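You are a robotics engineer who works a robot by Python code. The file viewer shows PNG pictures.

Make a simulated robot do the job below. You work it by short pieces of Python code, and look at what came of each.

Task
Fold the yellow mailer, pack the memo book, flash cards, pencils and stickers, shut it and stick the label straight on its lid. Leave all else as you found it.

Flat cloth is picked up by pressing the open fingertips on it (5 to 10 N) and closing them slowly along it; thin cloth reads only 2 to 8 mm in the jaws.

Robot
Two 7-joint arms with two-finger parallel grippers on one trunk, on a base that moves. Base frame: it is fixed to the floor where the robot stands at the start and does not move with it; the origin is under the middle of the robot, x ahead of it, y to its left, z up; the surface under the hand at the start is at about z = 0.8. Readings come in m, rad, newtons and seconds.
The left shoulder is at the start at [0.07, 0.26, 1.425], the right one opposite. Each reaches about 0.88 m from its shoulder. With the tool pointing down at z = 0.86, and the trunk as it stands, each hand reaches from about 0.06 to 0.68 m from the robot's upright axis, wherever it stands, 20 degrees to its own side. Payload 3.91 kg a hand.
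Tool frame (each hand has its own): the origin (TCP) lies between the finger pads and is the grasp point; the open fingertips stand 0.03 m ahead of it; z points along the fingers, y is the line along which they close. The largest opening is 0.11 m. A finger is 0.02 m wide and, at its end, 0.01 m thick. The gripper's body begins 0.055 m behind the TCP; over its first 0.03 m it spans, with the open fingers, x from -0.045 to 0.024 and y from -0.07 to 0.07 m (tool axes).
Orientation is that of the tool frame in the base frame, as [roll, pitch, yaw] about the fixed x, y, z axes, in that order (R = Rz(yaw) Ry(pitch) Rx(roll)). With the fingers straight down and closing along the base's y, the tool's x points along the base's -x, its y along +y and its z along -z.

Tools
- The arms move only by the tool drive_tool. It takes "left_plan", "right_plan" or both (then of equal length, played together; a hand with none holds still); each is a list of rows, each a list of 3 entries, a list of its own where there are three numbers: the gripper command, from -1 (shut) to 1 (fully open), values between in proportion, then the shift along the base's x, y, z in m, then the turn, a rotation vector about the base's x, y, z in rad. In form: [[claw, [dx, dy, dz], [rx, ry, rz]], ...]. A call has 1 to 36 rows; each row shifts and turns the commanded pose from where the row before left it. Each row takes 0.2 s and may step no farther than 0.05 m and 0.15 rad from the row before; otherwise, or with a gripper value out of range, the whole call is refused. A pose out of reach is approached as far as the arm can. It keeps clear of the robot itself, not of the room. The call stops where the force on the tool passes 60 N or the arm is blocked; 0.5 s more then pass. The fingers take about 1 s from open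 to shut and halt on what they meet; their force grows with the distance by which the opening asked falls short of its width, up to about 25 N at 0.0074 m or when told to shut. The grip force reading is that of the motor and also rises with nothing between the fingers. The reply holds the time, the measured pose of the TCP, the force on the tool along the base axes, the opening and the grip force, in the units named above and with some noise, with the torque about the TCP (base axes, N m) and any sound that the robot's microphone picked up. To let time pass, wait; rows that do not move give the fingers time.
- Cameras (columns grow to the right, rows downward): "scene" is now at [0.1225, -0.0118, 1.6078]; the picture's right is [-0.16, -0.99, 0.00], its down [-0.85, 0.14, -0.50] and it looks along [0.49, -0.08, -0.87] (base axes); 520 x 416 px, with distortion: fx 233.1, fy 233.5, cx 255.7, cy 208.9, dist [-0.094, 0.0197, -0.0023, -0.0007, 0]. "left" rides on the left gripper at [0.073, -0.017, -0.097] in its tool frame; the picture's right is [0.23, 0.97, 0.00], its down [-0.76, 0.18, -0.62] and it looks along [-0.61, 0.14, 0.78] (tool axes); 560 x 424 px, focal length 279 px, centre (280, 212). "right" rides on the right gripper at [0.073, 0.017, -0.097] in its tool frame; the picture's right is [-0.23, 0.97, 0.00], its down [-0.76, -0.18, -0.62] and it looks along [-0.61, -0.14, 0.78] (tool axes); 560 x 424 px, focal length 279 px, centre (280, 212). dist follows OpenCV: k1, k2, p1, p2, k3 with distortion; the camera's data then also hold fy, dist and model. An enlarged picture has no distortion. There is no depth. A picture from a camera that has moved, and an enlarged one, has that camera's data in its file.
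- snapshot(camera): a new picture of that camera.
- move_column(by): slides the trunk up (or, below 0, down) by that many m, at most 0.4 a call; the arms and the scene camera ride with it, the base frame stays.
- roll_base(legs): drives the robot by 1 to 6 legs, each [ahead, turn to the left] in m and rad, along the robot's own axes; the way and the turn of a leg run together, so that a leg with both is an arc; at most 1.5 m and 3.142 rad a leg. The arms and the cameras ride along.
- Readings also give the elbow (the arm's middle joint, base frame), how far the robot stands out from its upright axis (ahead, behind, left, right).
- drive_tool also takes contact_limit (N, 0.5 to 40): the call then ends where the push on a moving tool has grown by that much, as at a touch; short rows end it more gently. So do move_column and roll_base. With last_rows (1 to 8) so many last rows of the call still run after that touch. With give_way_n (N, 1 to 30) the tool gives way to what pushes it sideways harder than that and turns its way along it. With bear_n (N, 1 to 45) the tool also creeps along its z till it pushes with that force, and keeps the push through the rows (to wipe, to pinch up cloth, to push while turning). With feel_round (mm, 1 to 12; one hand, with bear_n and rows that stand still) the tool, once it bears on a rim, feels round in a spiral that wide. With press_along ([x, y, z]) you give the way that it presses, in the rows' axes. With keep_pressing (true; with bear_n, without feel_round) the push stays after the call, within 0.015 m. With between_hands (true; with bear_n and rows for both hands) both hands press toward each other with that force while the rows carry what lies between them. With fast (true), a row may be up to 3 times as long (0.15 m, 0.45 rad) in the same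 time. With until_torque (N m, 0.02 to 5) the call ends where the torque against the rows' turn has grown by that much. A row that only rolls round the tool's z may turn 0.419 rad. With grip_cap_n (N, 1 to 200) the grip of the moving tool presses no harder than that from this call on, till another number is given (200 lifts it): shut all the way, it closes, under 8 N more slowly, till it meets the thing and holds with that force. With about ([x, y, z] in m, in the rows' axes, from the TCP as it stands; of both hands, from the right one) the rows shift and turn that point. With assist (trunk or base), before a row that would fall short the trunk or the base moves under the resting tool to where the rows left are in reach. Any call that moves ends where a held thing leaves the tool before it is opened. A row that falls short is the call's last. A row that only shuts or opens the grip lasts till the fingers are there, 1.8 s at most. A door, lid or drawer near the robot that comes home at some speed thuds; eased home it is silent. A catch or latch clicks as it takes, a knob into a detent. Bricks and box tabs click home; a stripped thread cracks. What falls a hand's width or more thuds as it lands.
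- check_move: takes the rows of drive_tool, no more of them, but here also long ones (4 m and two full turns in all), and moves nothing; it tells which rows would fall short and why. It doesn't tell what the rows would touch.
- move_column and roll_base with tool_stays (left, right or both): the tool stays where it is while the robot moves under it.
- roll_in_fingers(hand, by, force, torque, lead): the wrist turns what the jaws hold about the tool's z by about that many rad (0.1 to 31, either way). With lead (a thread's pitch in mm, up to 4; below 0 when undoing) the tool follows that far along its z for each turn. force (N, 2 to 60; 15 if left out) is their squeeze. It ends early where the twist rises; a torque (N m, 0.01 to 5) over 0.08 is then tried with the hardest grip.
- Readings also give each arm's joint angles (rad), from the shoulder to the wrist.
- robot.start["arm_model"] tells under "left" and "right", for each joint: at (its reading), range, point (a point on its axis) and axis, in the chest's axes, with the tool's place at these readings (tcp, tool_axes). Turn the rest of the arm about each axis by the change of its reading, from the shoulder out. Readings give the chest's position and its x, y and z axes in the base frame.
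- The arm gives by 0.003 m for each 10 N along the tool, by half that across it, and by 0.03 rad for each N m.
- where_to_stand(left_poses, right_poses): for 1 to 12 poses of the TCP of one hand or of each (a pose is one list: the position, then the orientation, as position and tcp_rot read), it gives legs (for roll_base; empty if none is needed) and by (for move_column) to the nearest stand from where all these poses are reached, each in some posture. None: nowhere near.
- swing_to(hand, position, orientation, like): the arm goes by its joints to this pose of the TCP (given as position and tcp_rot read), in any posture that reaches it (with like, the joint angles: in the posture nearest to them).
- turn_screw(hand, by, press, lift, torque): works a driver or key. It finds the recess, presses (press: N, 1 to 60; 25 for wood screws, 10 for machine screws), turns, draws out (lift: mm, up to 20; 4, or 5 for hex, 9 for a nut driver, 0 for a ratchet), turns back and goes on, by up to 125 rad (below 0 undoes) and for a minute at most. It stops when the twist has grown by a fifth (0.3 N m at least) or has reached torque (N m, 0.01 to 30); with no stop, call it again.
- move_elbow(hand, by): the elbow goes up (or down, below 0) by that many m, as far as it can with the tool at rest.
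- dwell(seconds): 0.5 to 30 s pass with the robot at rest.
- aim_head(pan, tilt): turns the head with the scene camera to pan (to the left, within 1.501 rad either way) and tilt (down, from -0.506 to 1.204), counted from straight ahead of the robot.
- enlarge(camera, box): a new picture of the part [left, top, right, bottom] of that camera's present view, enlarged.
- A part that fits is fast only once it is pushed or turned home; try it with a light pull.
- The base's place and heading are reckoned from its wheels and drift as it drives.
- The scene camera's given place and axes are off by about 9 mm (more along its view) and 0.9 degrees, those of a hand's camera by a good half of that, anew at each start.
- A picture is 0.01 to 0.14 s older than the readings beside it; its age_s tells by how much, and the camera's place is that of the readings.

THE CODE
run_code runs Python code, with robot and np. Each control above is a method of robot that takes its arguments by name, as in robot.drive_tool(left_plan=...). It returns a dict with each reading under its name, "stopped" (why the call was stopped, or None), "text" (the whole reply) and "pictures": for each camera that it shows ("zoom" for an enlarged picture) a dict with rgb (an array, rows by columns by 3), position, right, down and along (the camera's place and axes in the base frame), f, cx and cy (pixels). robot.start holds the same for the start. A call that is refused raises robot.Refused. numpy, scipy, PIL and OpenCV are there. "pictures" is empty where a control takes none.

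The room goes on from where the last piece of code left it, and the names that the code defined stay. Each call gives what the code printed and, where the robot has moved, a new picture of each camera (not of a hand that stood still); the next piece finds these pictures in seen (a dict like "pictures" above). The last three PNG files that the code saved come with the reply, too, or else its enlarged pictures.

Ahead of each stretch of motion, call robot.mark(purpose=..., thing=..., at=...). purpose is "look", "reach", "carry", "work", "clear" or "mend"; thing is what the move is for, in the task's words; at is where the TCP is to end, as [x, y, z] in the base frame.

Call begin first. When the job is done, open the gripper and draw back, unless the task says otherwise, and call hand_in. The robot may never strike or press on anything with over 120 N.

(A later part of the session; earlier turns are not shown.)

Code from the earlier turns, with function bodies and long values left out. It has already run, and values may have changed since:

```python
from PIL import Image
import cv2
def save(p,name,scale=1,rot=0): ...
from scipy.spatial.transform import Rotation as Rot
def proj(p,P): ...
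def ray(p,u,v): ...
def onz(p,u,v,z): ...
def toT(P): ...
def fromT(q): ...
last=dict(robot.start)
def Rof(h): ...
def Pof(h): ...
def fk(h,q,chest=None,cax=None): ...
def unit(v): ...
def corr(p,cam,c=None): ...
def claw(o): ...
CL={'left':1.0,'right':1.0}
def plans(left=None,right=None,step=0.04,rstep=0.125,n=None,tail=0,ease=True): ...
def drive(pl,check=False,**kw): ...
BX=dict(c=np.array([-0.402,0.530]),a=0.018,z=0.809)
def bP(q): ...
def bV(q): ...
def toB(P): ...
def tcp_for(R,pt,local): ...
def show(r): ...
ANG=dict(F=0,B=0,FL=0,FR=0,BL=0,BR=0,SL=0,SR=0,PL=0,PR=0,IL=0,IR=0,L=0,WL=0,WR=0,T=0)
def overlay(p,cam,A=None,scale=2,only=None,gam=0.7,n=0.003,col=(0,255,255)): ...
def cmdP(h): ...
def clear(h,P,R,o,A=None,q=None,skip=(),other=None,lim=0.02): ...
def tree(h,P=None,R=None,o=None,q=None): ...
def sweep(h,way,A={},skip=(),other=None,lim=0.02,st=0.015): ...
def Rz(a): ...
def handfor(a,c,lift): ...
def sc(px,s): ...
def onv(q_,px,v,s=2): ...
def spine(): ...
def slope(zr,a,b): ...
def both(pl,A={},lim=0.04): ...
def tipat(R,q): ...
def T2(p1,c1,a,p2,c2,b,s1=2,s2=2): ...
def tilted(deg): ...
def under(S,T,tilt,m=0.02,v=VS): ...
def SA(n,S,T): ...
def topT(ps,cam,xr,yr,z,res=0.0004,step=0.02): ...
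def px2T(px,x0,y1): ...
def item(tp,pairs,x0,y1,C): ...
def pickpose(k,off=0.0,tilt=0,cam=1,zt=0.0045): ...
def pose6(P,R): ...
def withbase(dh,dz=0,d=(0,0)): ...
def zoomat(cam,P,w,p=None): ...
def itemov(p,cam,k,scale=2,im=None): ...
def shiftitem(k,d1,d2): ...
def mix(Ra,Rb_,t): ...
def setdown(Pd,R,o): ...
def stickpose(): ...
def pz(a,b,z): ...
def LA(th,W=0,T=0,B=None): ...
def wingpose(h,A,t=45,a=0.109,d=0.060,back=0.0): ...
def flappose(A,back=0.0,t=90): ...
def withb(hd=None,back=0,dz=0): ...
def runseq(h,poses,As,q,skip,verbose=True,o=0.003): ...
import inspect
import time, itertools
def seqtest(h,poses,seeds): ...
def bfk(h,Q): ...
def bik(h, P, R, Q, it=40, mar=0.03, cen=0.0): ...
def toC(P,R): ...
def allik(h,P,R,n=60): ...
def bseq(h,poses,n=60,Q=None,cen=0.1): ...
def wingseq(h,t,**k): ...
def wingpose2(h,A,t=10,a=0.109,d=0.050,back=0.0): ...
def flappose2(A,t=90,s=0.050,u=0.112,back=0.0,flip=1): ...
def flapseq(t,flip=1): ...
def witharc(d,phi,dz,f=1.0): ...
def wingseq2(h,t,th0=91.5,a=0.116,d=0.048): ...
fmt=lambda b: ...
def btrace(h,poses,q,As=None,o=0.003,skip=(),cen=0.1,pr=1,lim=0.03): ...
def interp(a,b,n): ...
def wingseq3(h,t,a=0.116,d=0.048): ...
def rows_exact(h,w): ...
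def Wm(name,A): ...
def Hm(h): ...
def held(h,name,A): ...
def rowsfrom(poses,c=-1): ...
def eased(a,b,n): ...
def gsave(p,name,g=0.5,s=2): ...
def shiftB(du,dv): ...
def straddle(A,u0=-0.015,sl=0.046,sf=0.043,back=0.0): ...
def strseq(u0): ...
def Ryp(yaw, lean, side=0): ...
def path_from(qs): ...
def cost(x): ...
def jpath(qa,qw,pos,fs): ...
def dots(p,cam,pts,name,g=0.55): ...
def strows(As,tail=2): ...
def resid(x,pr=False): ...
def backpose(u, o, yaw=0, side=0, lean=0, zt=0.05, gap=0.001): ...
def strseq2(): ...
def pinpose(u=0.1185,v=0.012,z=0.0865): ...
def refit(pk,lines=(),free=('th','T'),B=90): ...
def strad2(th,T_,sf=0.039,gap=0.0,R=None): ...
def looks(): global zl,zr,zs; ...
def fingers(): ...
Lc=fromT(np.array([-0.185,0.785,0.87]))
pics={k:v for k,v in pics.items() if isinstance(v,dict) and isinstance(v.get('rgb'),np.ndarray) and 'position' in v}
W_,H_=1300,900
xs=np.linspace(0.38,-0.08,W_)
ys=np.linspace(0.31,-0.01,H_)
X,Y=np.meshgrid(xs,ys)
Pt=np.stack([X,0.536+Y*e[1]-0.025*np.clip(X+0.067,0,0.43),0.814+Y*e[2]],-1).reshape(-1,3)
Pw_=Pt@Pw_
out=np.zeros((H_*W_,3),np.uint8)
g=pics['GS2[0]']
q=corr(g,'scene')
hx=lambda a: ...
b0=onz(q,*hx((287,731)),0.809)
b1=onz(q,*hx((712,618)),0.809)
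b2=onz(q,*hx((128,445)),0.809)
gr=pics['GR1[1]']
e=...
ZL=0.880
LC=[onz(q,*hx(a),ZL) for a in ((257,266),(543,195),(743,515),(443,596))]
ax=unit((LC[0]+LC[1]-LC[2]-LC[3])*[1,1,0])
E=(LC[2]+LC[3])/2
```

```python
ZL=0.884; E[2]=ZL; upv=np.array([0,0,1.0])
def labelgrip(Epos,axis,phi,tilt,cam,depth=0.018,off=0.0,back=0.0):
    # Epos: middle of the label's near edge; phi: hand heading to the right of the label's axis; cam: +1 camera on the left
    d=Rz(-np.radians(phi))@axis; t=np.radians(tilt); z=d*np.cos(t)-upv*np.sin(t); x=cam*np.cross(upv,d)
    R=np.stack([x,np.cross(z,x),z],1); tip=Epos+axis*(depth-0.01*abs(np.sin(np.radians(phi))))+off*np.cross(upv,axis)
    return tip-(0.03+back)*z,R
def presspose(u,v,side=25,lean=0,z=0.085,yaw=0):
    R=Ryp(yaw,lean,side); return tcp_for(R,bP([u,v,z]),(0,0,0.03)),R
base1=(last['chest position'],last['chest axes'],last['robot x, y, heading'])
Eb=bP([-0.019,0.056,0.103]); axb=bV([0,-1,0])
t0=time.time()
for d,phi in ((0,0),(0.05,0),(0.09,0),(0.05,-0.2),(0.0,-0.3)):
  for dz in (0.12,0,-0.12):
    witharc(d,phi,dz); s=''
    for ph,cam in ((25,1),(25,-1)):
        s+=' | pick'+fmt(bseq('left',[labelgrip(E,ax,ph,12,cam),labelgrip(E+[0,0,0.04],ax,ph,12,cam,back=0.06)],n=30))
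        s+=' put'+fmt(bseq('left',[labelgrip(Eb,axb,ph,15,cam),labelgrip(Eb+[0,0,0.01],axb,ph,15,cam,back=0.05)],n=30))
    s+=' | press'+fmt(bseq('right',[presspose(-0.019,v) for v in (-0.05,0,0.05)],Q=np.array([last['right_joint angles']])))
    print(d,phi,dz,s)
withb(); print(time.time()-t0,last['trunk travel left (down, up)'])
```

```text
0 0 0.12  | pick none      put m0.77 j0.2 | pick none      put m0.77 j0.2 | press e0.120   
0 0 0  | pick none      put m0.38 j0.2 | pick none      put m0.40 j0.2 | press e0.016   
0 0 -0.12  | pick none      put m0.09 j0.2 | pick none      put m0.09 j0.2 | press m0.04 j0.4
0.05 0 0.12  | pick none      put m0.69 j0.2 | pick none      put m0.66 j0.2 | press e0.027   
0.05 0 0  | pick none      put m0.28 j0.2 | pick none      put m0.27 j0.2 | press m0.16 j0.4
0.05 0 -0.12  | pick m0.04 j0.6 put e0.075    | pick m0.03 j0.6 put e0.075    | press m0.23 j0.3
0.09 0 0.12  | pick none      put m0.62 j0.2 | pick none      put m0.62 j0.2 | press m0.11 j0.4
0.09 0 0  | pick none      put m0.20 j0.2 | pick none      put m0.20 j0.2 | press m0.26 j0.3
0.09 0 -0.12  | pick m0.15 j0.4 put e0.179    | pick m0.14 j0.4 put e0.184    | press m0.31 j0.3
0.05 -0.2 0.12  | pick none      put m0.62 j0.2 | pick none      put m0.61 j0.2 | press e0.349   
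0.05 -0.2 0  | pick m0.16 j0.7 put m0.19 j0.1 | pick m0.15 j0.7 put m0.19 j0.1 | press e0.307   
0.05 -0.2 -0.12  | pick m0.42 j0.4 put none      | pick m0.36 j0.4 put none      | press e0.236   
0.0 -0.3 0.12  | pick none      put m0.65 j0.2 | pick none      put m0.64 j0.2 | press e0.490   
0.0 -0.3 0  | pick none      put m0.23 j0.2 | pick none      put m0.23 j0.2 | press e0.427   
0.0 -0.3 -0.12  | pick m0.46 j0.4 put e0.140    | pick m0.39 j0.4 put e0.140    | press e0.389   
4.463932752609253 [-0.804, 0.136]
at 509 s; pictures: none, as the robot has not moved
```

```python
ANG.update(LA(-1,90,90))
qL0=np.array(last['left_joint angles']); PL0,RL0=Pof('left'),Rof('left')
for cam in (1,-1):
  for d,phi in ((0.09,0),(0.09,-0.1)):
    print('cam',cam,d,phi)
    Pp,Rp=labelgrip(E,ax,25,12,cam,back=0.06); print(np.degrees(Rot.from_matrix(Rp@RL0.T).magnitude()).round(),toB(Pp).round(3))
    withb(); mid=(bP([0.13,0.02,0.25]),mix(RL0,Rp,0.55))
    q=btrace('left',interp((PL0,RL0),mid,8),qL0,pr=8)
    witharc(d,phi,-0.12); pts,R=fk('left',q); print('  after riding',toB(pts[-1]).round(3))
    q=btrace('left',interp((pts[-1],R),(Pp,Rp),10)+[labelgrip(E,ax,25,12,cam)],q,[ANG]*11,0.03,pr=5,lim=0.06)
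    print('  elbow,wrist B',toB(fk('left',q)[0][3]).round(2),toB(fk('left',q)[0][4]).round(2))
    up_=labelgrip(E+[0,0,0.03],ax,25,12,cam,back=0.05); q=btrace('left',[up_],q,pr=0)
    witharc(d,phi,0.08); pts,R=fk('left',q)
    q=btrace('left',interp((pts[-1],R),labelgrip(Eb,axb,25,15,cam),12),q,[ANG]*12,0.003,pr=6,lim=0.04)
withb()
```

```text
cam 1 0.09 0
122.0 [-0.308 -0.14   0.094]
   0 [ 0.87  0.66 -1.64  0.7   0.7   1.41 -1.5 ] 0.000 [-0.72  0.14  1.09] []
   7 [ 0.84  1.09 -1.55  1.79  0.61  0.25 -1.1 ] 0.000 [-0.82  0.04  1.16] []
  after riding [ 0.127 -0.07   0.13 ]
   0 [ 0.83  1.   -1.53  1.85  0.6   0.07 -1.12] 0.000 [-0.82  0.15  1.02] [(0, 'body', 'BR'), (0, 'body', 'IR'), (0, 'body', 'L'), (0, 'body', 'PR')]
   5 [ 0.75  0.36 -1.41  1.75  0.74 -0.63 -1.24] 0.000 [-0.64  0.25  0.91] [(0, 'body', 'B'), (0, 'body', 'BL'), (0, 'body', 'IL'), (0, 'body', 'L')]
   10 [ 0.89 -0.32 -1.31  0.79  0.6  -0.67 -0.84] 0.000 [-0.39  0.31  0.96] [(0, 'f+', 'disp'), (0, 'f-', 'disp'), (7, 'fore', 'F'), (7, 'fore', 'PL')]
  elbow,wrist B [-0.04  0.16  0.15] [-0.23  0.04  0.1 ]
   0 [ 0.88 -0.12 -1.49  1.3   0.85 -0.96 -1.  ] 0.000 [-0.46  0.31  1.14] []
   6 [ 0.59  0.32 -1.59  1.79  1.05 -0.74 -1.2 ] 0.000 [-0.61  0.21  1.07] []
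   11 [ 0.29  0.66 -1.53  1.86  0.92 -0.35 -1.08] 0.000 [-0.71  0.08  1.07] [(8, 'f-', 'L'), (10, 'f-', 'F'), (13, 'f-', 'T'), (21, 'f+', 'L')]
cam 1 0.09 -0.1
122.0 [-0.308 -0.14   0.094]
   0 [ 0.87  0.66 -1.64  0.7   0.7   1.41 -1.5 ] 0.000 [-0.72  0.14  1.09] []
   7 [ 0.84  1.09 -1.55  1.79  0.61  0.25 -1.1 ] 0.000 [-0.82  0.04  1.16] []
  after riding [ 0.063 -0.093  0.13 ]
   0 [ 0.82  1.01 -1.53  1.84  0.61  0.08 -1.11] 0.000 [-0.8   0.2   1.02] [(0, 'body', 'B'), (0, 'body', 'BR'), (0, 'body', 'IR'), (0, 'body', 'L')]
   5 [ 0.74  0.43 -1.39  1.78  0.77 -0.62 -1.24] 0.000 [-0.63  0.28  0.91] [(0, 'body', 'B'), (0, 'body', 'BL'), (0, 'body', 'IL'), (0, 'body', 'L')]
   10 [ 0.84 -0.18 -1.24  0.98  0.7  -0.73 -0.97] 0.000 [-0.4   0.33  0.94] [(0, 'f+', 'disp'), (0, 'f-', 'disp'), (0, 'fore', 'IL'), (0, 'fore', 'L')]
  elbow,wrist B [-0.03  0.14  0.13] [-0.24  0.04  0.09]
   0 [ 0.82 -0.03 -1.41  1.41  1.   -0.96 -1.18] 0.000 [-0.46  0.33  1.12] []
   6 [ 0.42  0.38 -1.37  1.88  1.04 -0.68 -1.34] 0.000 [-0.61  0.19  1.04] []
   11 [ 0.1   0.7  -1.32  1.91  0.9  -0.3  -1.14] 0.000 [-0.71  0.08  1.07] [(8, 'f-', 'L'), (10, 'f-', 'F'), (13, 'f-', 'T'), (21, 'f+', 'L')]
cam -1 0.09 0
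104.0 [-0.308 -0.14   0.094]
   0 [ 0.99  0.68 -1.94  0.73  0.91  1.26 -1.53] 0.000 [-0.73  0.15  1.11] []
   7 [ 1.56  1.15 -2.06  1.94  0.03  0.01 -2.61] 0.000 [-0.84  0.06  1.28] []
  after riding [ 0.127 -0.07   0.13 ]
   0 [ 1.51  1.06 -2.02  1.99  0.05 -0.2  -2.65] 0.000 [-0.84  0.18  1.15] [(2, 'body', 'PR'), (3, 'body', 'SR'), (7, 'body', 'IR'), (7, 'f+', 'B')]
   5 [ 1.49  0.36 -2.13  1.86  0.24 -1.03 -2.73] 0.000 [-0.65  0.36  1.13] [(0, 'body', 'BL'), (0, 'body', 'IL'), (0, 'body', 'L'), (0, 'body', 'PL')]
   10 [ 1.34 -0.31 -2.11  0.89 -0.08 -0.99 -2.59] 0.000 [-0.41  0.37  1.08] [(0, 'f+', 'disp'), (0, 'f-', 'disp'), (28, 'body', 'cart')]
  elbow,wrist B [-0.03  0.1   0.27] [-0.22  0.    0.16]
   0 [ 1.45 -0.15 -2.08  1.39 -0.17 -1.27 -2.5 ] 0.000 [-0.47  0.39  1.31] []
   6 [ 1.46 -0.17 -2.54  1.8  -0.96 -1.62 -1.27] 0.000 [-0.47  0.39  1.31] []
   11 [ 1.15  0.09 -2.54  1.84 -1.4  -1.98 -0.97] 0.087 [-0.56  0.35  1.2 ] [(8, 'f+', 'L'), (10, 'f+', 'F'), (13, 'f+', 'T'), (21, 'f-', 'L')]
cam -1 0.09 -0.1
104.0 [-0.308 -0.14   0.094]
   0 [ 0.99  0.68 -1.94  0.73  0.91  1.26 -1.53] 0.000 [-0.73  0.15  1.11] []
   7 [ 1.56  1.15 -2.06  1.94  0.03  0.01 -2.61] 0.000 [-0.84  0.06  1.28] []
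  after riding [ 0.063 -0.093  0.13 ]
   0 [ 1.52  1.07 -2.02  1.99  0.05 -0.19 -2.64] 0.000 [-0.81  0.24  1.15] [(4, 'body', 'L'), (13, 'f+', 'L'), (15, 'f+', 'B'), (24, 'body', 'IR')]
   5 [ 1.49  0.44 -2.13  1.89  0.25 -1.04 -2.74] 0.000 [-0.64  0.39  1.13] [(0, 'body', 'BL'), (0, 'body', 'IL'), (0, 'body', 'L'), (0, 'body', 'PL')]
   10 [ 1.39 -0.15 -2.1   1.08 -0.11 -1.1  -2.52] 0.000 [-0.42  0.41  1.09] [(0, 'f+', 'disp'), (0, 'f-', 'disp'), (28, 'body', 'cart')]
  elbow,wrist B [-0.03  0.06  0.28] [-0.22 -0.    0.17]
   0 [ 1.46 -0.02 -2.07  1.51 -0.22 -1.36 -2.44] 0.000 [-0.47  0.42  1.32] []
   6 [ 1.46 -0.01 -2.54  1.9  -0.74 -1.71 -1.49] 0.000 [-0.48  0.42  1.31] []
   11 [ 1.15  0.19 -2.54  1.91 -1.27 -1.98 -1.07] 0.120 [-0.56  0.37  1.2 ] [(8, 'f+', 'L'), (10, 'f+', 'F'), (13, 'f+', 'T'), (21, 'f-', 'L')]
at 509 s; pictures: none, as the robot has not moved
```

```python
def withlegs(legs,dz):
    O=np.array([*base1[2][:2],0]); h0=base1[2][2]; C=np.array(base1[0]); A=np.array(base1[1]).T; O2=O.copy(); h=h0
    for d,ph in legs:
        O2=O2+d*np.sinc(ph/2/np.pi)*np.array([np.cos(h+ph/2),np.sin(h+ph/2),0]); h+=ph
    last['chest position']=(O2+Rz(h-h0)@(C-O)+[0,0,dz]).tolist(); last['chest axes']=(Rz(h-h0)@A).T.tolist(); return O2
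for legs in ([(0.09,-0.3)],[(0.09,-0.45)]):
  for dz in (0,-0.05):
    O2=withlegs(legs,dz)
    for ph,cam in ((20,1),(30,1),(20,-1)):
        Q=allik('left',*labelgrip(E,ax,ph,14,cam),100)
        if len(Q)==0: print(legs,dz,ph,cam,'none'); continue
        ez=np.array([toB(fk('left',q)[0][3]) for q in Q]); i=np.argsort(ez[:,2])
        print(legs,toT(O2).round(2),dz,ph,cam,' lo',Q[i[0]].round(2),ez[i[0]].round(2),' hi',Q[i[-1]].round(2),ez[i[-1]].round(2))
withb()
```

```text
[(0.09, -0.3)] [-0.22 -0.01  0.  ] 0 20 1  lo [ 0.53 -0.3  -0.44  0.86  0.7  -0.16 -1.51] [-0.11  0.21  0.19]  hi [ 1.31 -0.23 -2.54  0.87 -0.66 -1.02  1.55] [-0.14  0.07  0.37]
[(0.09, -0.3)] [-0.22 -0.01  0.  ] 0 30 1  lo [ 0.44 -0.24 -0.32  1.05  0.41 -0.2  -1.63] [-0.08  0.22  0.17]  hi [ 1.35 -0.07 -2.54  1.08 -0.17 -1.1   1.11] [-0.09  0.04  0.38]
[(0.09, -0.3)] [-0.22 -0.01  0.  ] 0 20 -1  lo [ 0.54 -0.29 -0.47  0.85  0.71 -0.17  1.66] [-0.11  0.21  0.19]  hi [ 1.31 -0.23 -2.54  0.87 -0.66 -1.02 -1.59] [-0.14  0.07  0.37]
[(0.09, -0.3)] [-0.22 -0.01  0.  ] -0.05 20 1  lo [ 0.53 -0.27 -0.51  1.05  0.76 -0.33 -1.58] [-0.1   0.21  0.14]  hi [ 1.44 -0.22 -2.5   1.04 -0.82 -1.03  1.7 ] [-0.14  0.06  0.36]
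[(0.09, -0.3)] [-0.22 -0.01  0.  ] -0.05 30 1  lo [ 0.48 -0.15 -0.52  1.21  0.53 -0.41 -1.53] [-0.06  0.2   0.12]  hi [ 1.49 -0.08 -2.54  1.23 -0.38 -1.11  1.32] [-0.09  0.03  0.38]
[(0.09, -0.3)] [-0.22 -0.01  0.  ] -0.05 20 -1  lo [ 0.53 -0.27 -0.51  1.05  0.76 -0.32  1.55] [-0.1   0.21  0.14]  hi [ 1.45 -0.24 -2.54  1.03 -0.84 -1.   -1.4 ] [-0.14  0.06  0.36]
[(0.09, -0.45)] [-0.21 -0.01  0.  ] 0 20 1  lo [ 0.43 -0.15 -0.41  1.11  0.75 -0.27 -1.54] [-0.1   0.2   0.16]  hi [ 1.36 -0.07 -2.54  1.08 -0.89 -1.12  1.84] [-0.17  0.03  0.38]
[(0.09, -0.45)] [-0.21 -0.01  0.  ] 0 30 1  lo [ 0.35 -0.11 -0.27  1.26  0.46 -0.29 -1.61] [-0.08  0.22  0.14]  hi [ 1.39  0.13 -2.54  1.29 -0.17 -1.24  1.16] [-0.1  -0.01  0.39]
[(0.09, -0.45)] [-0.21 -0.01  0.  ] 0 20 -1  lo [ 0.43 -0.16 -0.39  1.12  0.74 -0.26  1.59] [-0.11  0.21  0.16]  hi [ 1.36 -0.07 -2.54  1.08 -0.89 -1.12 -1.3 ] [-0.17  0.03  0.38]
[(0.09, -0.45)] [-0.21 -0.01  0.  ] -0.05 20 1  lo [ 0.43 -0.16 -0.39  1.28  0.79 -0.39 -1.67] [-0.11  0.21  0.11]  hi [ 1.45 -0.01 -2.41  1.23 -1.01 -1.17  1.86] [-0.15  0.01  0.37]
[(0.09, -0.45)] [-0.21 -0.01  0.  ] -0.05 30 1  lo [ 0.37 -0.06 -0.37  1.41  0.54 -0.46 -1.61] [-0.06  0.2   0.09]  hi [ 1.53  0.11 -2.54  1.42 -0.49 -1.24  1.45] [-0.11 -0.01  0.39]
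[(0.09, -0.45)] [-0.21 -0.01  0.  ] -0.05 20 -1  lo [ 0.42 -0.19 -0.33  1.29  0.75 -0.36  1.42] [-0.11  0.21  0.11]  hi [ 1.48 -0.08 -2.54  1.22 -1.06 -1.08 -1.13] [-0.17  0.03  0.38]
at 509 s; pictures: none, as the robot has not moved
```

```python
PHI,TILT,CAM=25,14,1
PL0,RL0=Pof('left'),Rof('left'); PR0,RR0=cmdP('right'),Rof('right')
Pp,Rp=labelgrip(E,ax,PHI,TILT,CAM,back=0.07)
Rp0=Rz(0.3)@Rp   # the same orientation before the base turns
wl=[(PL0+bV([0.006,0,0.014]),RL0,claw(0.085),1.5),(bP([0.155,0.02,0.17]),mix(RL0,Rp0,0.22),claw(0.06)),(bP([0.12,0.02,0.23]),mix(RL0,Rp0,0.6),claw(0.045)),(bP([0.07,0.0,0.25]),mix(RL0,Rp0,0.9),claw(0.04))]
park=fromT(np.array([-0.02,0.29,1.15])); Rk=Ryp(0,8,8)
wr=[(PR0+[0,0,0.03],RR0,CL['right'],1.5),(bP([-0.13,0.10,0.21]),mix(RR0,Rk,0.4),claw(0.05)),(fromT(np.array([-0.15,0.33,1.11])),Rk,claw(0.03)),(park,Rk,claw(0.02))]
sweep('left',wl,ANG,skip=('PR','SR','IR'),lim=0.04); sweep('right',wr,ANG,skip=('L',),lim=0.07)
pl=plans(left=wl,right=wr); print(len(pl['left_plan']),robot.check_move(**pl)['text']); both(pl)
qs_={}
for h,w_ in (('left',wl),('right',wr)):
    poses=[]; prev=(Pof(h),Rof(h))
    for x in w_: poses+=interp(prev,x[:2],4); prev=x[:2]
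    qs_[h]=btrace(h,poses,last[h+'_joint angles'],pr=0); print(h,qs_[h].round(2))
for f in (0,0.5,1):
    withlegs([(0.09*f,-0.3*f)],0)
    for h in qs_:
        pts,R=fk(h,qs_[h]); print(f,h,toT(pts[-1]).round(3),toT(pts[3]).round(2),clear(h,pts[-1],R,0.04,ANG,qs_[h],(),None,0.12)[:3])
pts,R=fk('left',qs_['left']); tr=tree('right',fk('right',qs_['right'])[0][-1],fk('right',qs_['right'])[1],0.02,qs_['right'])
q=btrace('left',interp((pts[-1],R),(Pp,Rp),8)+[labelgrip(E,ax,PHI,TILT,CAM)],qs_['left'],[ANG]*9,0.03,pr=2,lim=0.06); print(tr.query(tree('left',*labelgrip(E,ax,PHI,TILT,CAM),0.03,q).data)[0].min())
withb()
```

```text
left ik 0.000 q [ 0.66  0.66 -1.32  2.07  1.11 -0.86 -1.38] [(17, 'f-', 'L', 'seg0'), (18, 'f-', 'WR', 'seg0'), (19, 'f+', 'FR', 'seg0'), (19, 'f+', 'L', 'seg0'), (20, 'f+', 'WR', 'seg0'), (21, 'f-', 'BR', 'seg0'), (22, 'f+', 'F', 'seg0')]
right ik 0.050 q [ 2.59  0.61 -2.54  2.48 -0.68  0.2   1.59] [(25, 'f+', 'F', 'seg0'), (27, 'f+', 'T', 'seg0'), (37, 'f-', 'WL', 'seg0'), (39, 'f-', 'IL', 'seg0'), (40, 'f-', 'PL', 'seg0'), (56, 'f-', 'board', 'seg3')]
20 right hand would fall short: row 19, 20 (row 19: joint 3, 4 at its end (1 is at the shoulder); short by 0.008 m and 0.017 rad; the last pose is in reach with the trunk moved by -0.05 m; with assist the robot looks for a place from which the rows are in reach)
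hand to hand mm [151, 156, 157, 174, 191, 210, 228, 246, 265, 285, 306, 328, 347, 359, 372, 386, 402, 410, 409, 408]
left [ 0.47  0.59 -1.03  2.08  0.92 -0.83 -1.45]
right [ 2.59  0.61 -2.54  2.48 -0.68  0.2   1.59]
0 left [-0.522  0.454  1.059] [-0.7   0.07  1.01] []
0 right [-0.021  0.304  1.152] [0.2  0.22 1.55] [(68, 'f-', 'board'), (102, 'f+', 'board')]
0.5 left [-0.438  0.538  1.059] [-0.67  0.18  1.01] []
0.5 right [0.034 0.315 1.152] [0.24 0.19 1.55] [(62, 'f-', 'board'), (93, 'f+', 'board')]
1 left [-0.343  0.608  1.059] [-0.62  0.29  1.01] []
1 right [0.091 0.317 1.152] [0.28 0.17 1.55] [(61, 'f-', 'board'), (91, 'f+', 'board')]
   0 [ 0.45  0.5  -1.02  2.01  0.94 -0.8  -1.49] 0.000 [-0.59  0.29  0.99] []
   2 [ 0.43  0.34 -0.99  1.84  0.95 -0.74 -1.51] 0.000 [-0.54  0.28  0.97] []
   4 [ 0.43  0.19 -0.98  1.64  0.95 -0.66 -1.48] 0.000 [-0.48  0.27  0.96] [(32, 'j5', 'SL'), (33, 'j5', 'PL'), (35, 'j5', 'F'), (36, 'j5', 'FL')]
   6 [ 0.45  0.05 -0.98  1.41  0.94 -0.59 -1.4 ] 0.000 [-0.43  0.27  0.96] []
   8 [ 0.61 -0.08 -0.94  0.92  0.75 -0.44 -1.1 ] 0.000 [-0.37  0.31  1.  ] [(0, 'f+', 'disp'), (0, 'f-', 'disp'), (31, 'fore', 'SL'), (32, 'body', 'cart')]
0.30691760218422803
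at 509 s; pictures: scene
```

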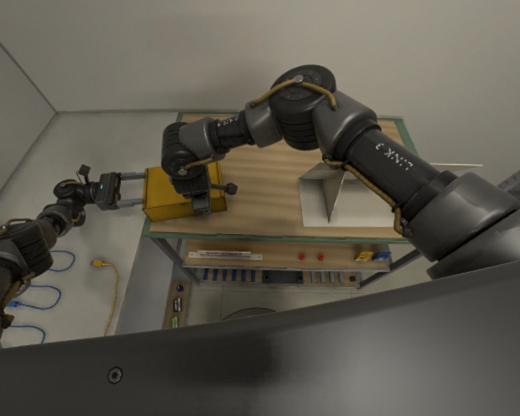

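```python
Rk=Ryp(0,25,12); park=fromT(np.array([-0.13,0.40,1.165]))
wr=[(PR0+[0,0,0.03],RR0,CL['right'],1.5),(bP([-0.12,0.09,0.22]),mix(RR0,Rk,0.4),claw(0.05)),(fromT(np.array([-0.22,0.40,1.13])),Rk,claw(0.03)),(park,Rk,claw(0.02))]
sweep('right',wr,ANG,skip=('L',),lim=0.07)
pl=plans(left=wl,right=wr); print(len(pl['left_plan']),robot.check_move(**pl)['text']); both(pl)
poses=[]; prev=(Pof('right'),Rof('right'))
for x in wr: poses+=interp(prev,x[:2],4); prev=x[:2]
qk=btrace('right',poses,last['right_joint angles'],pr=0); print(qk.round(2))
for f in (0,0.5,1):
    withlegs([(0.09*f,-0.3*f)],0); pts,R=fk('right',qk); print(f,toT(pts[-1]).round(3),toT(pts[3]).round(2),clear('right',pts[-1],R,0.02,ANG,qk,(),None,0.12)[:3])
print(tree('right',pts[-1],R,0.02,qk).query(tree('left',*labelgrip(E,ax,PHI,TILT,CAM),0.03,q).data)[0].min())
withb()
```

```text
right ik 0.000 q [ 1.94  0.6  -1.62  2.28 -1.32 -0.11  1.63] [(25, 'f+', 'F', 'seg0'), (27, 'f+', 'T', 'seg0'), (37, 'f-', 'WL', 'seg0'), (39, 'f-', 'IL', 'seg0'), (40, 'f-', 'PL', 'seg0')]
20 every row is in reach
hand to hand mm [151, 155, 151, 158, 170, 184, 195, 205, 217, 229, 241, 253, 266, 279, 291, 300, 308, 315, 322, 325]
[ 2.2   0.55 -2.01  2.28 -0.99 -0.1   1.64]
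0 [-0.13   0.4    1.165] [0.16 0.3  1.48] [(81, 'f+', 'board'), (99, 'f-', 'board')]
0.5 [-0.059  0.426  1.165] [0.22 0.29 1.48] [(65, 'f+', 'board'), (92, 'f-', 'board'), (115, 'body', 'board')]
1 [0.016 0.44  1.165] [0.27 0.26 1.48] [(75, 'f+', 'board'), (103, 'f-', 'board'), (111, 'body', 'board')]
0.22345459148779437
at 509 s; pictures: scene
```

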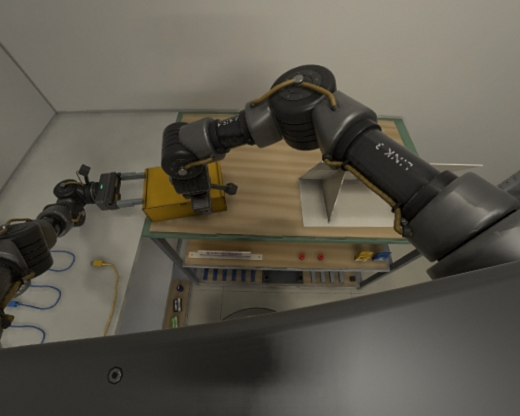

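```python
robot.mark(purpose='clear',thing='the shut mailer',at=park.tolist())
r=drive(pl,check=True); print(r['left_joint angles'],r['right_joint angles'],toT(r['left_elbow']),r['chest position'])
zs=zoomat('scene',bP([0,0.0,0.07]),130); Image.fromarray(overlay(zs,'scene',ANG,gam=0.55,n=0.0015,only=['F','L','SL','SR'])).save('a.png')
zs1=zoomat('scene',Lc,87); gsave(zs1,'b.png',0.8)
```

```text
t=513.4
  left B[0.0686, 0.0005, 0.2439] F[0.1, -0.2, 0.4] o=0.0406 gf=0.1
  right B[-0.3104, 0.1174, 0.3517] F[0.3, -0.1, 0.2] o=0.0208 gf=0.0
[0.688, 0.684, -1.396, 2.063, 1.126, -0.84, -1.335] [1.993, 0.607, -1.717, 2.285, -1.237, -0.119, 1.616] [-0.728  0.103  1.059] [0.0419, 0.2371, 1.2943]
at 513 s; pictures: scene, right, left, a.png, b.png
```

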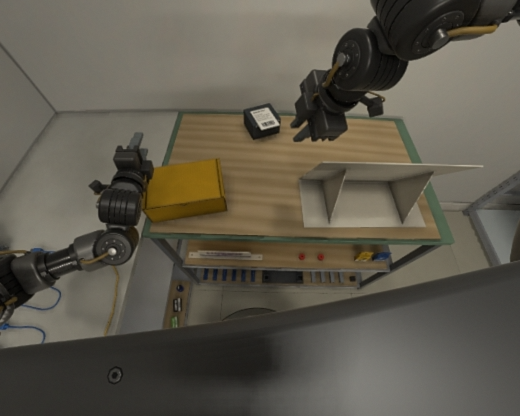

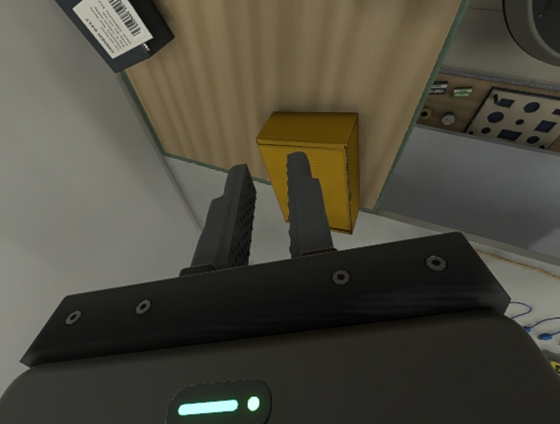

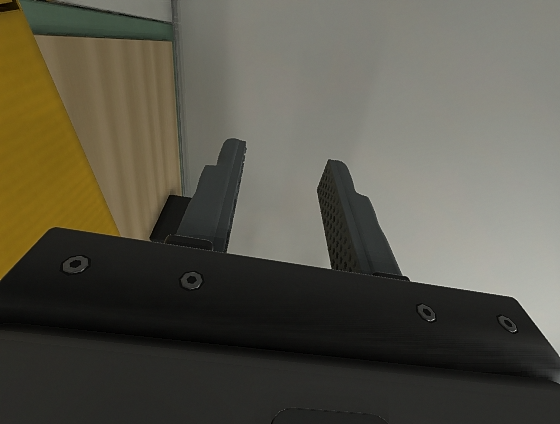

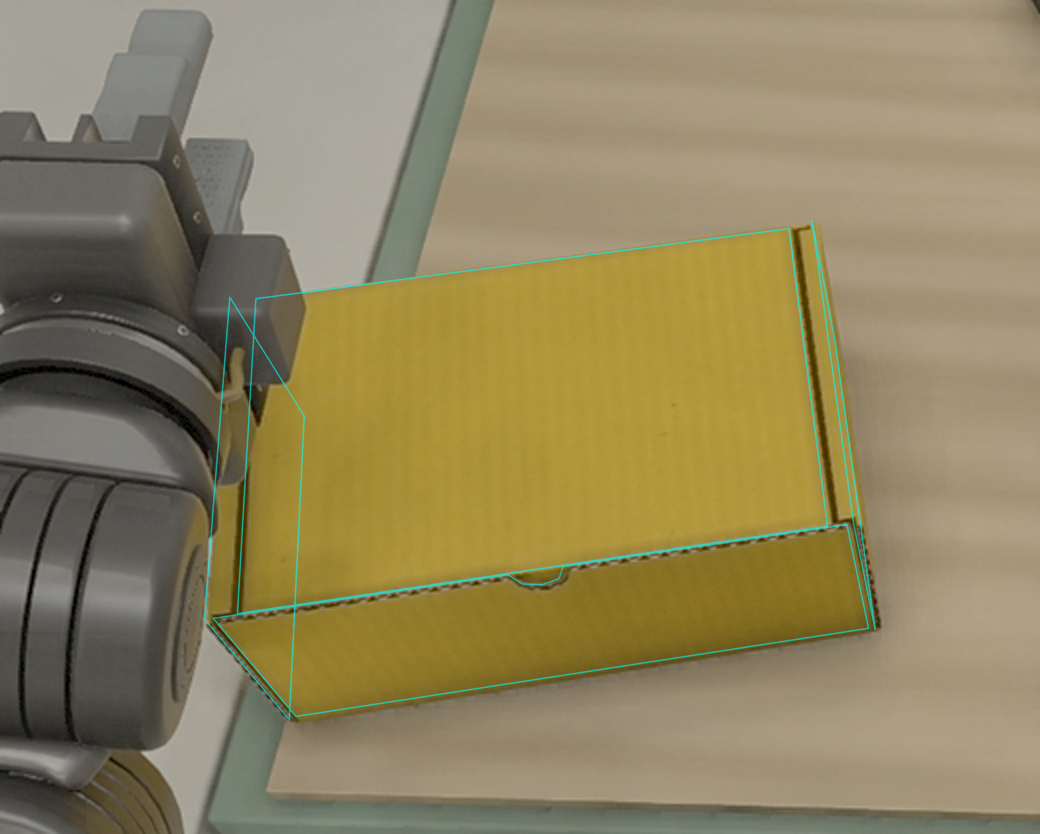

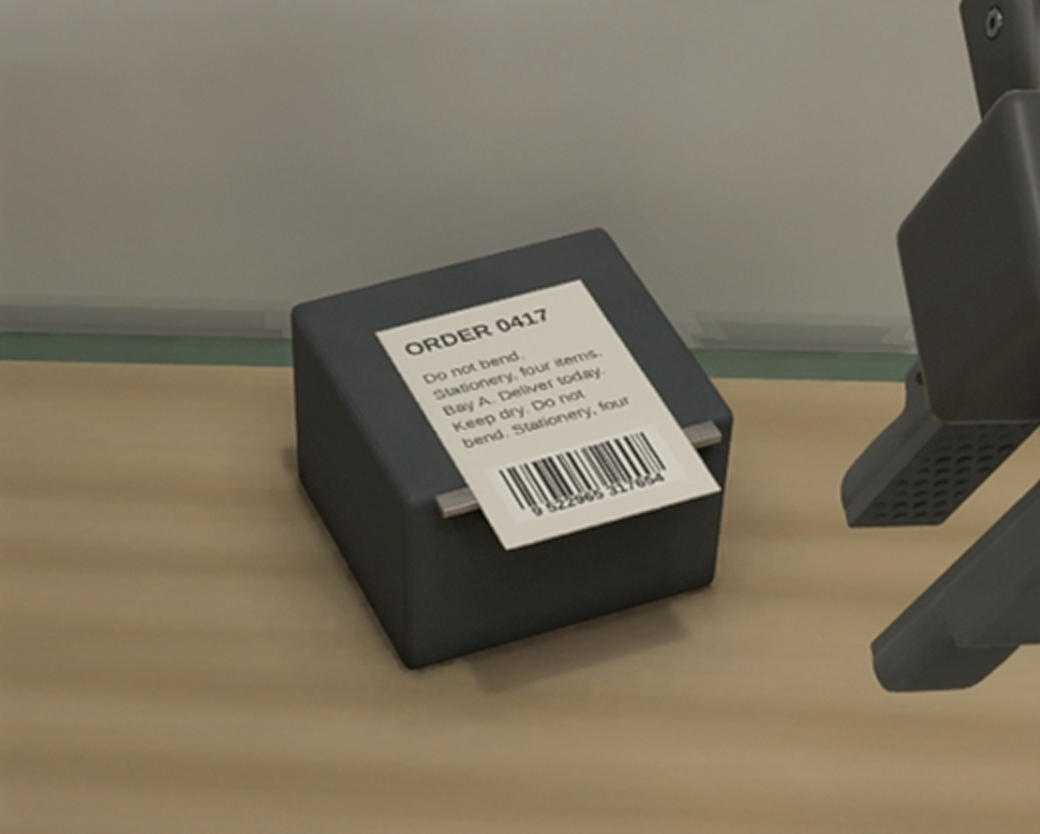

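```python
zr1=robot.enlarge(camera='right',box=[55,0,187,100])['pictures']['zoom']; gsave(zr1,'a.png',0.8)
zr2=zoomat('right',bP([-0.05,0,0.06]),170); Image.fromarray(overlay(zr2,'right',ANG,gam=0.6,n=0.0015,only=['F','L','SL','SR'])).save('b.png')
```

```text
at 513 s; pictures: a.png, b.png
```

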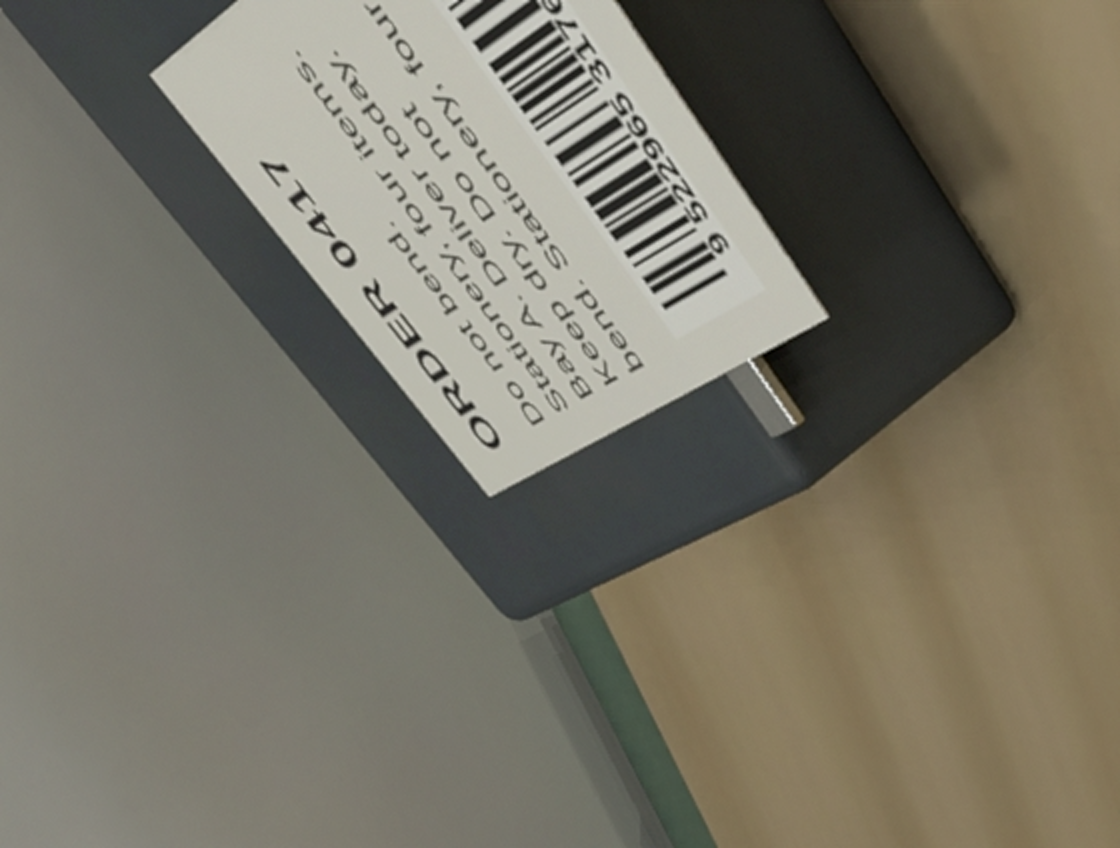

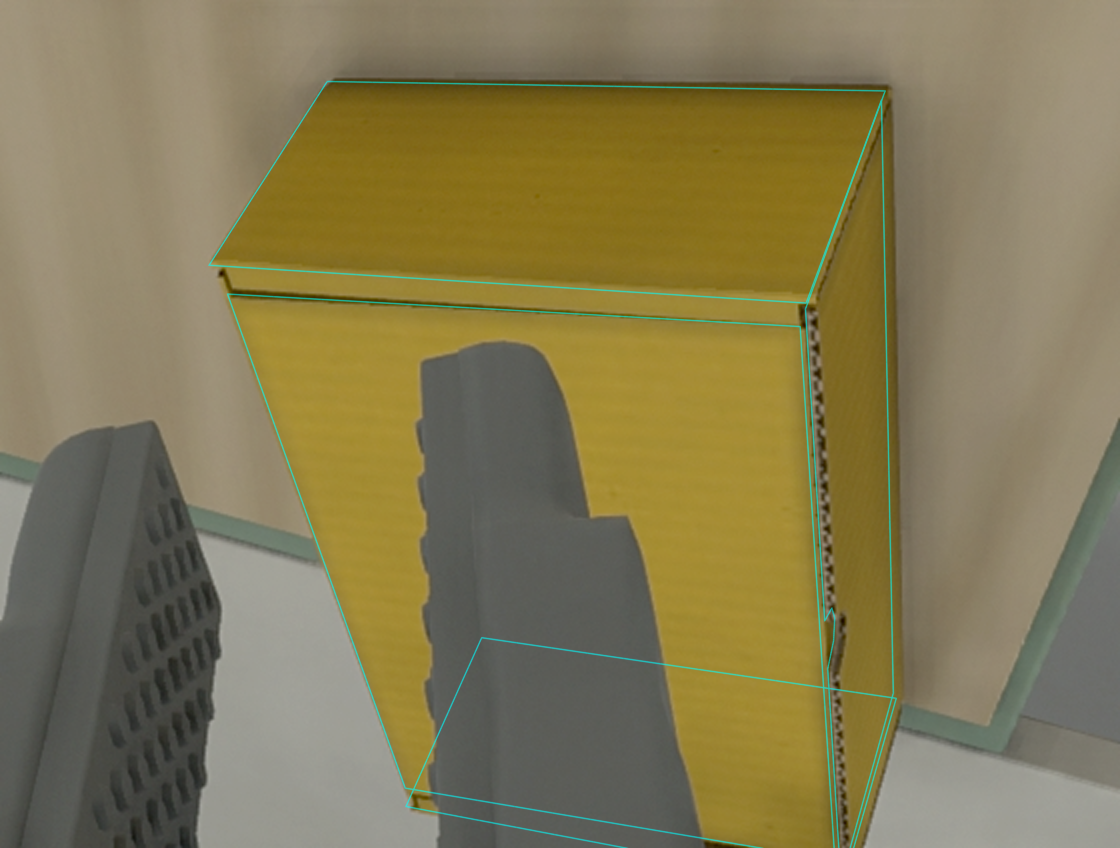

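```python
for nm,a,b in (('farL',(376,333),(490,497)),('farR',(581,280),(150,74)),('nearL',(506,550),(829,317)),('base',(412,668),(1013,317)),('bar',(444,518),(803,423))):
    P,e=T2(zs1,'scene',a,zr1,'right',b); print(nm,toT(P).round(4),round(e,4))
qr_=corr(zr1,'right'); qs1=corr(zs1,'scene')
for z in (0.877,0.88,0.883,0.886):
    A_=[onz(qr_,*hx(b),z) for b in ((490,497),(150,74),(829,317))]; B_=[onz(qs1,*hx(a),z) for a in ((376,333),(581,280),(720,490),(506,550))]
    print(z,np.linalg.norm(A_[0]-A_[1]).round(4),np.linalg.norm(A_[0]-A_[2]).round(4),toT(A_[2]).round(4),np.linalg.norm(B_[0]-B_[1]).round(4),np.linalg.norm(B_[0]-B_[3]).round(4),toT(B_[3]).round(4))
robot.mark(purpose='reach',thing='the label',at=labelgrip(E,ax,PHI,TILT,CAM,back=0.07)[0].tolist())
r=show(robot.roll_base(legs=[[0.09,-0.3]])); print(r['robot x, y, heading'],toT(np.array([*r['robot x, y, heading'][:2],0])))
base1=(last['chest position'],last['chest axes'],last['robot x, y, heading'])
```

```text
farL [-0.237  0.818  0.886] 0.0008
farR [-0.166  0.845  0.886] 0.0007
nearL [-0.195  0.712  0.885] 0.0004
base [-0.226  0.734  0.816] 0.0011
bar [-0.215  0.729  0.883] 0.0012
0.877 0.0782 0.1185 [-0.199  0.72   0.877] 0.0773 0.1164 [-0.195  0.721  0.877]
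0.88 0.0775 0.1175 [-0.198  0.717  0.88 ] 0.0769 0.1158 [-0.195  0.717  0.88 ]
0.883 0.0769 0.1165 [-0.196  0.714  0.883] 0.0765 0.1152 [-0.195  0.714  0.883]
0.886 0.0762 0.1155 [-0.195  0.711  0.886] 0.0761 0.1146 [-0.196  0.71   0.886]
t=514.9
  left B[-0.1294, -0.1203, 0.2447] F[0.3, 0.3, -0.2] o=0.0406 gf=0.1
  right B[-0.4577, 0.104, 0.353] F[0.1, 0.0, -0.1] o=0.0208 gf=0.0
[0.1171, 0.1898, -0.768] [-0.223 -0.013  0.   ]
at 515 s; pictures: scene, right, left
```

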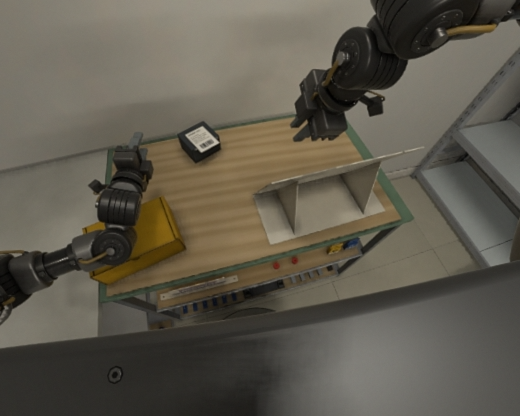

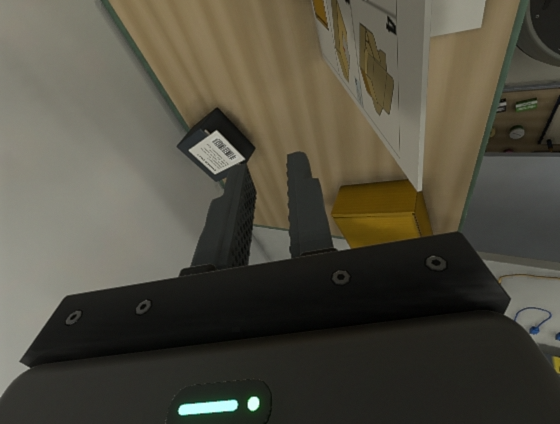

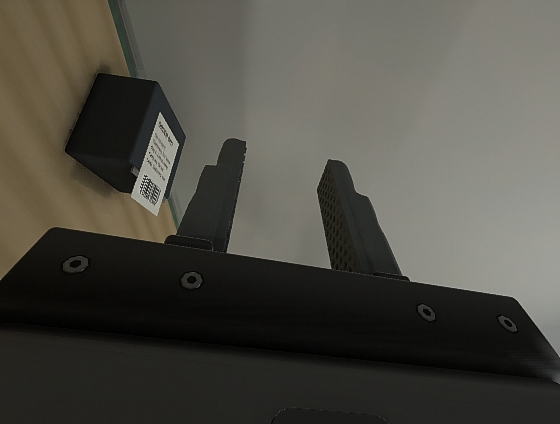

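```python
Lc=fromT(np.array([-0.181,0.78,0.885]))
zs1=zoomat('scene',Lc,87); gsave(zs1,'a.png',0.8)
zl1=zoomat('left',Lc,160); gsave(zl1,'b.png',0.6)
zr1=zoomat('right',Lc,100); gsave(zr1,'c.png',0.7)
```

```text
at 515 s; pictures: a.png, b.png, c.png
```

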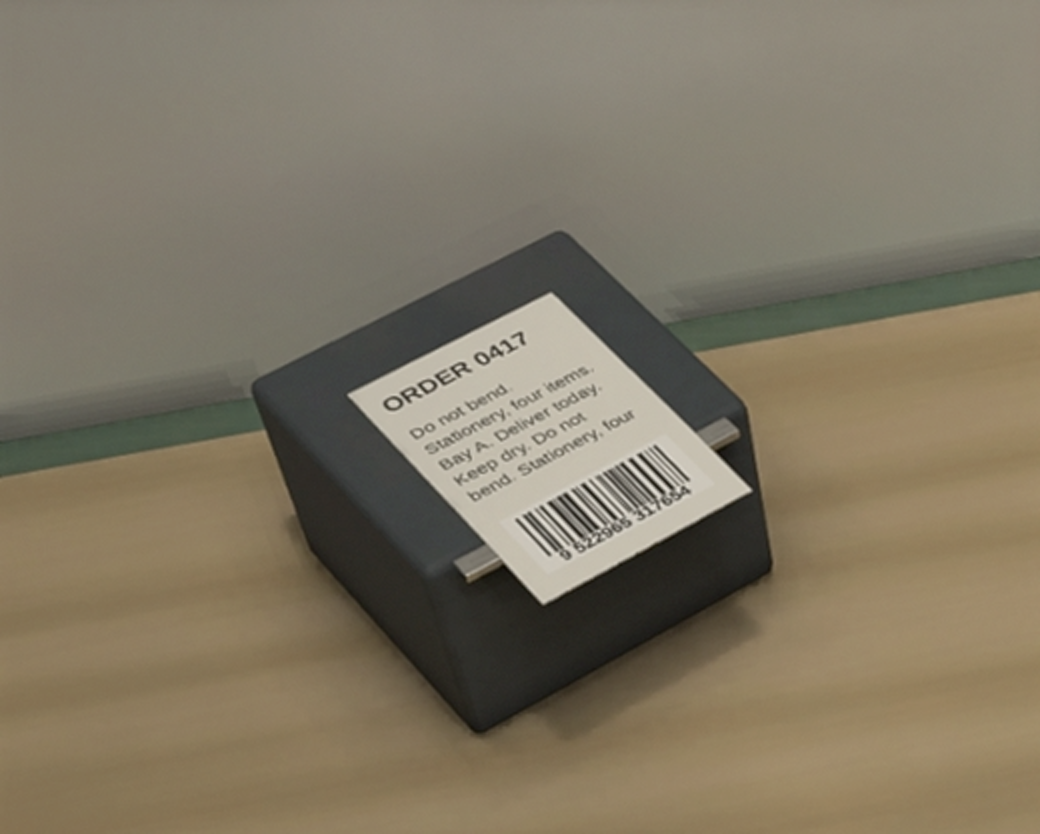

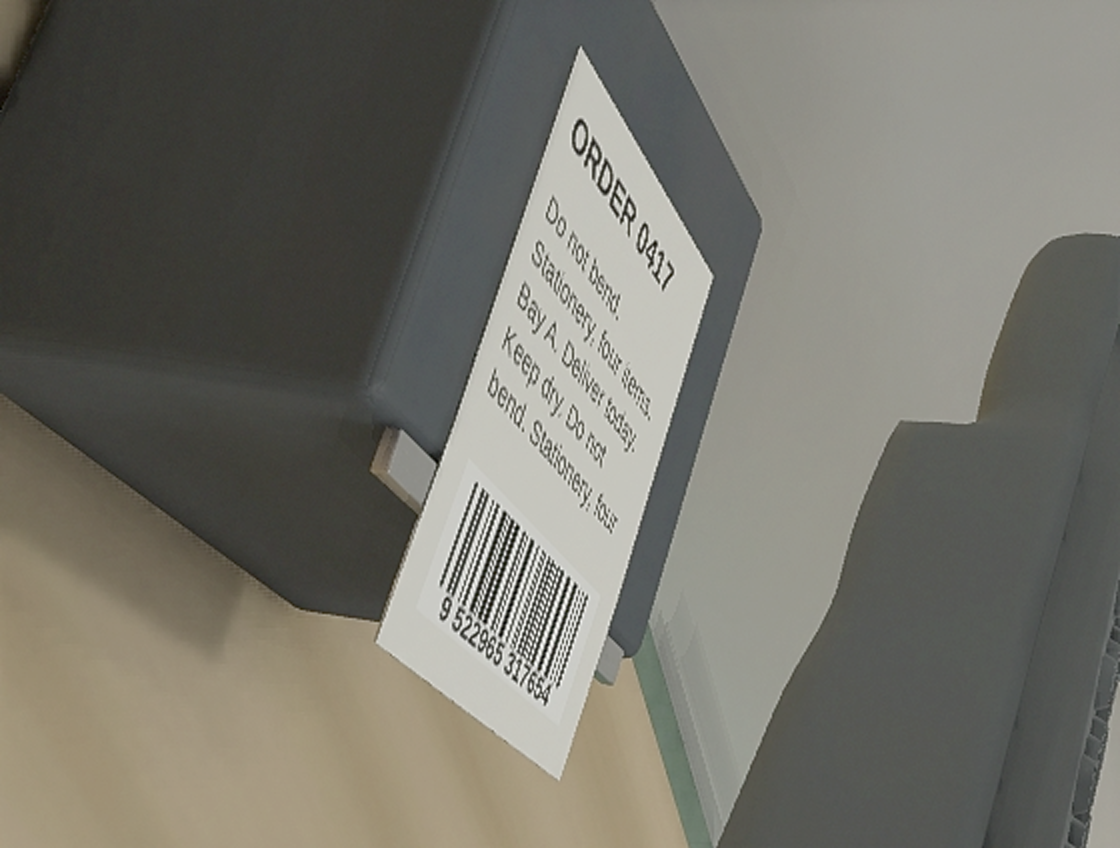

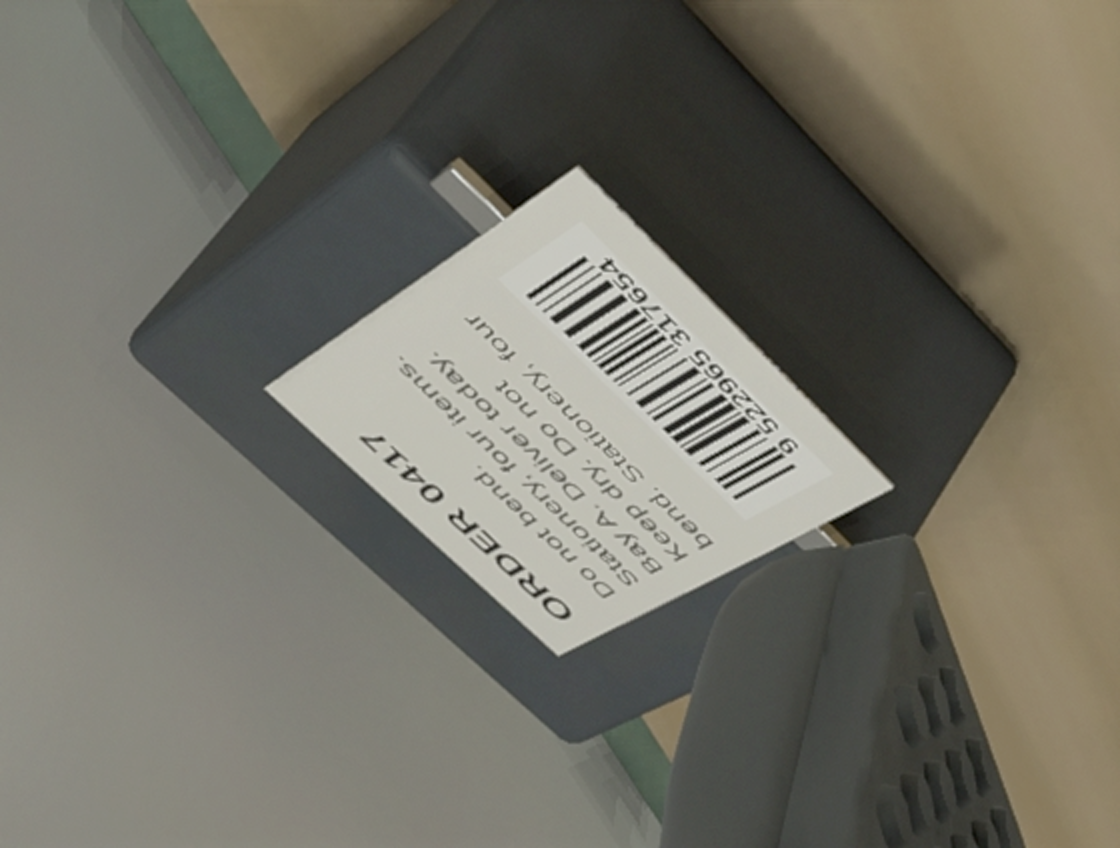

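```python
def tri3(obs):
    A=np.zeros((3,3)); b=np.zeros(3); L=[]
    for p,c,px in obs:
        q=corr(p,c); d=unit(ray(q,*hx(px))); M=(np.eye(3)-np.outer(d,d))*(0.5 if c=='scene' else 1); A+=M; b+=M@q['position']; L.append((q['position'],d))
    P=np.linalg.solve(A,b); return P,[round(float(np.linalg.norm(np.cross(P-o,d)))*1000,1) for o,d in L]
LC=[]
for nm,a,b,c in (('farL',(347,394),(580,46),(558,656)),('farR',(552,292),(714,275),(264,388)),('nearR',(752,490),(559,779),(578,166)),('nearL',(543,605),(377,641),(894,486))):
    P,e=tri3([(zs1,'scene',a),(zl1,'left',b),(zr1,'right',c)]); LC.append(P); print(nm,toT(P).round(4),e)
Pb_,e=tri3([(zs1,'scene',(735,427)),(zr1,'right',(455,160))])
print([round(float(np.linalg.norm(LC[i]-LC[(i+1)%4])),4) for i in range(4)])
ax=unit((LC[0]+LC[1]-LC[2]-LC[3])*[1,1,0]); E=(LC[2]+LC[3])/2; print('axis',np.degrees(np.arctan2(-toT(ax)[0],toT(ax)[1])),toT(E),'bar',(Pb_-E)@ax,Pb_[2])
```

```text
farL [-0.237  0.818  0.887] [1.7, 0.4, 0.6]
farR [-0.166  0.846  0.887] [1.9, 0.4, 0.6]
nearR [-0.125  0.74   0.885] [1.6, 0.4, 0.5]
nearL [-0.196  0.712  0.885] [1.9, 0.8, 0.4]
[0.0761, 0.1134, 0.076, 0.1132]
axis 21.407678225437934 [-0.16   0.726  0.885] bar 0.02392102546348507 0.8848432487198763
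at 515 s; pictures: none, as the robot has not moved
```

```python
def labelgrip(Epos,axis,phi,tilt,cam,depth=0.018,off=0.0,back=0.0):
    left=np.cross(upv,axis); d=Rz(-np.radians(phi))@axis; x=cam*np.cross(upv,d); Rt=Rot.from_rotvec(left*np.radians(tilt)).as_matrix()
    R=Rt@np.stack([x,np.cross(d,x),d],1); tip=Epos+axis*(depth-0.01*abs(np.sin(np.radians(phi))))+off*left
    return tip-(0.03+back)*R[:,2],R
PHI,TILT=22,11; E[2]=0.885
Pp,Rp=labelgrip(E,ax,PHI,TILT,CAM,back=0.035); Pg,_=labelgrip(E,ax,PHI,TILT,CAM); print(toT(Rp[:,2]),toT(Pp))
w=[(Pp+fromT(np.array([-0.035,-0.03,0.07])),mix(Rof('left'),Rp,0.8),claw(0.032)),(Pp+fromT(np.array([-0.005,-0.012,0.012])),Rp,claw(0.026)),(Pp,Rp,claw(0.026))]
sweep('left',w+[(Pg,Rp,claw(0.026))],ANG,lim=0.08,other=tree('right'))
print(last['left_joint angles'],toT(last['left_elbow'])); print(robot.check_move(**plans(left=w+[(Pg,Rp,claw(0.026))]))['text'])
```

```text
[ 0.017  0.984 -0.177] [-0.167  0.675  0.896]
left ik 0.000 q [ 0.7  -0.09 -1.25  0.75  0.88 -0.53 -0.76] [(0, 'f+', 'disp', 'seg3'), (0, 'f-', 'disp', 'seg3'), (25, 'body', 'cart', 'seg3'), (25, 'fore', 'SL', 'seg1'), (26, 'fore', 'F', 'seg1'), (27, 'fore', 'PL', 'seg1'), (29, 'fore', 'FL', 'seg1'), (29, 'fore', 'IL', 'seg1')]
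[0.691, 0.695, -1.4, 2.063, 1.105, -0.831, -1.309] [-0.646  0.329  1.059]
every row is in reach
at 515 s; pictures: scene
```

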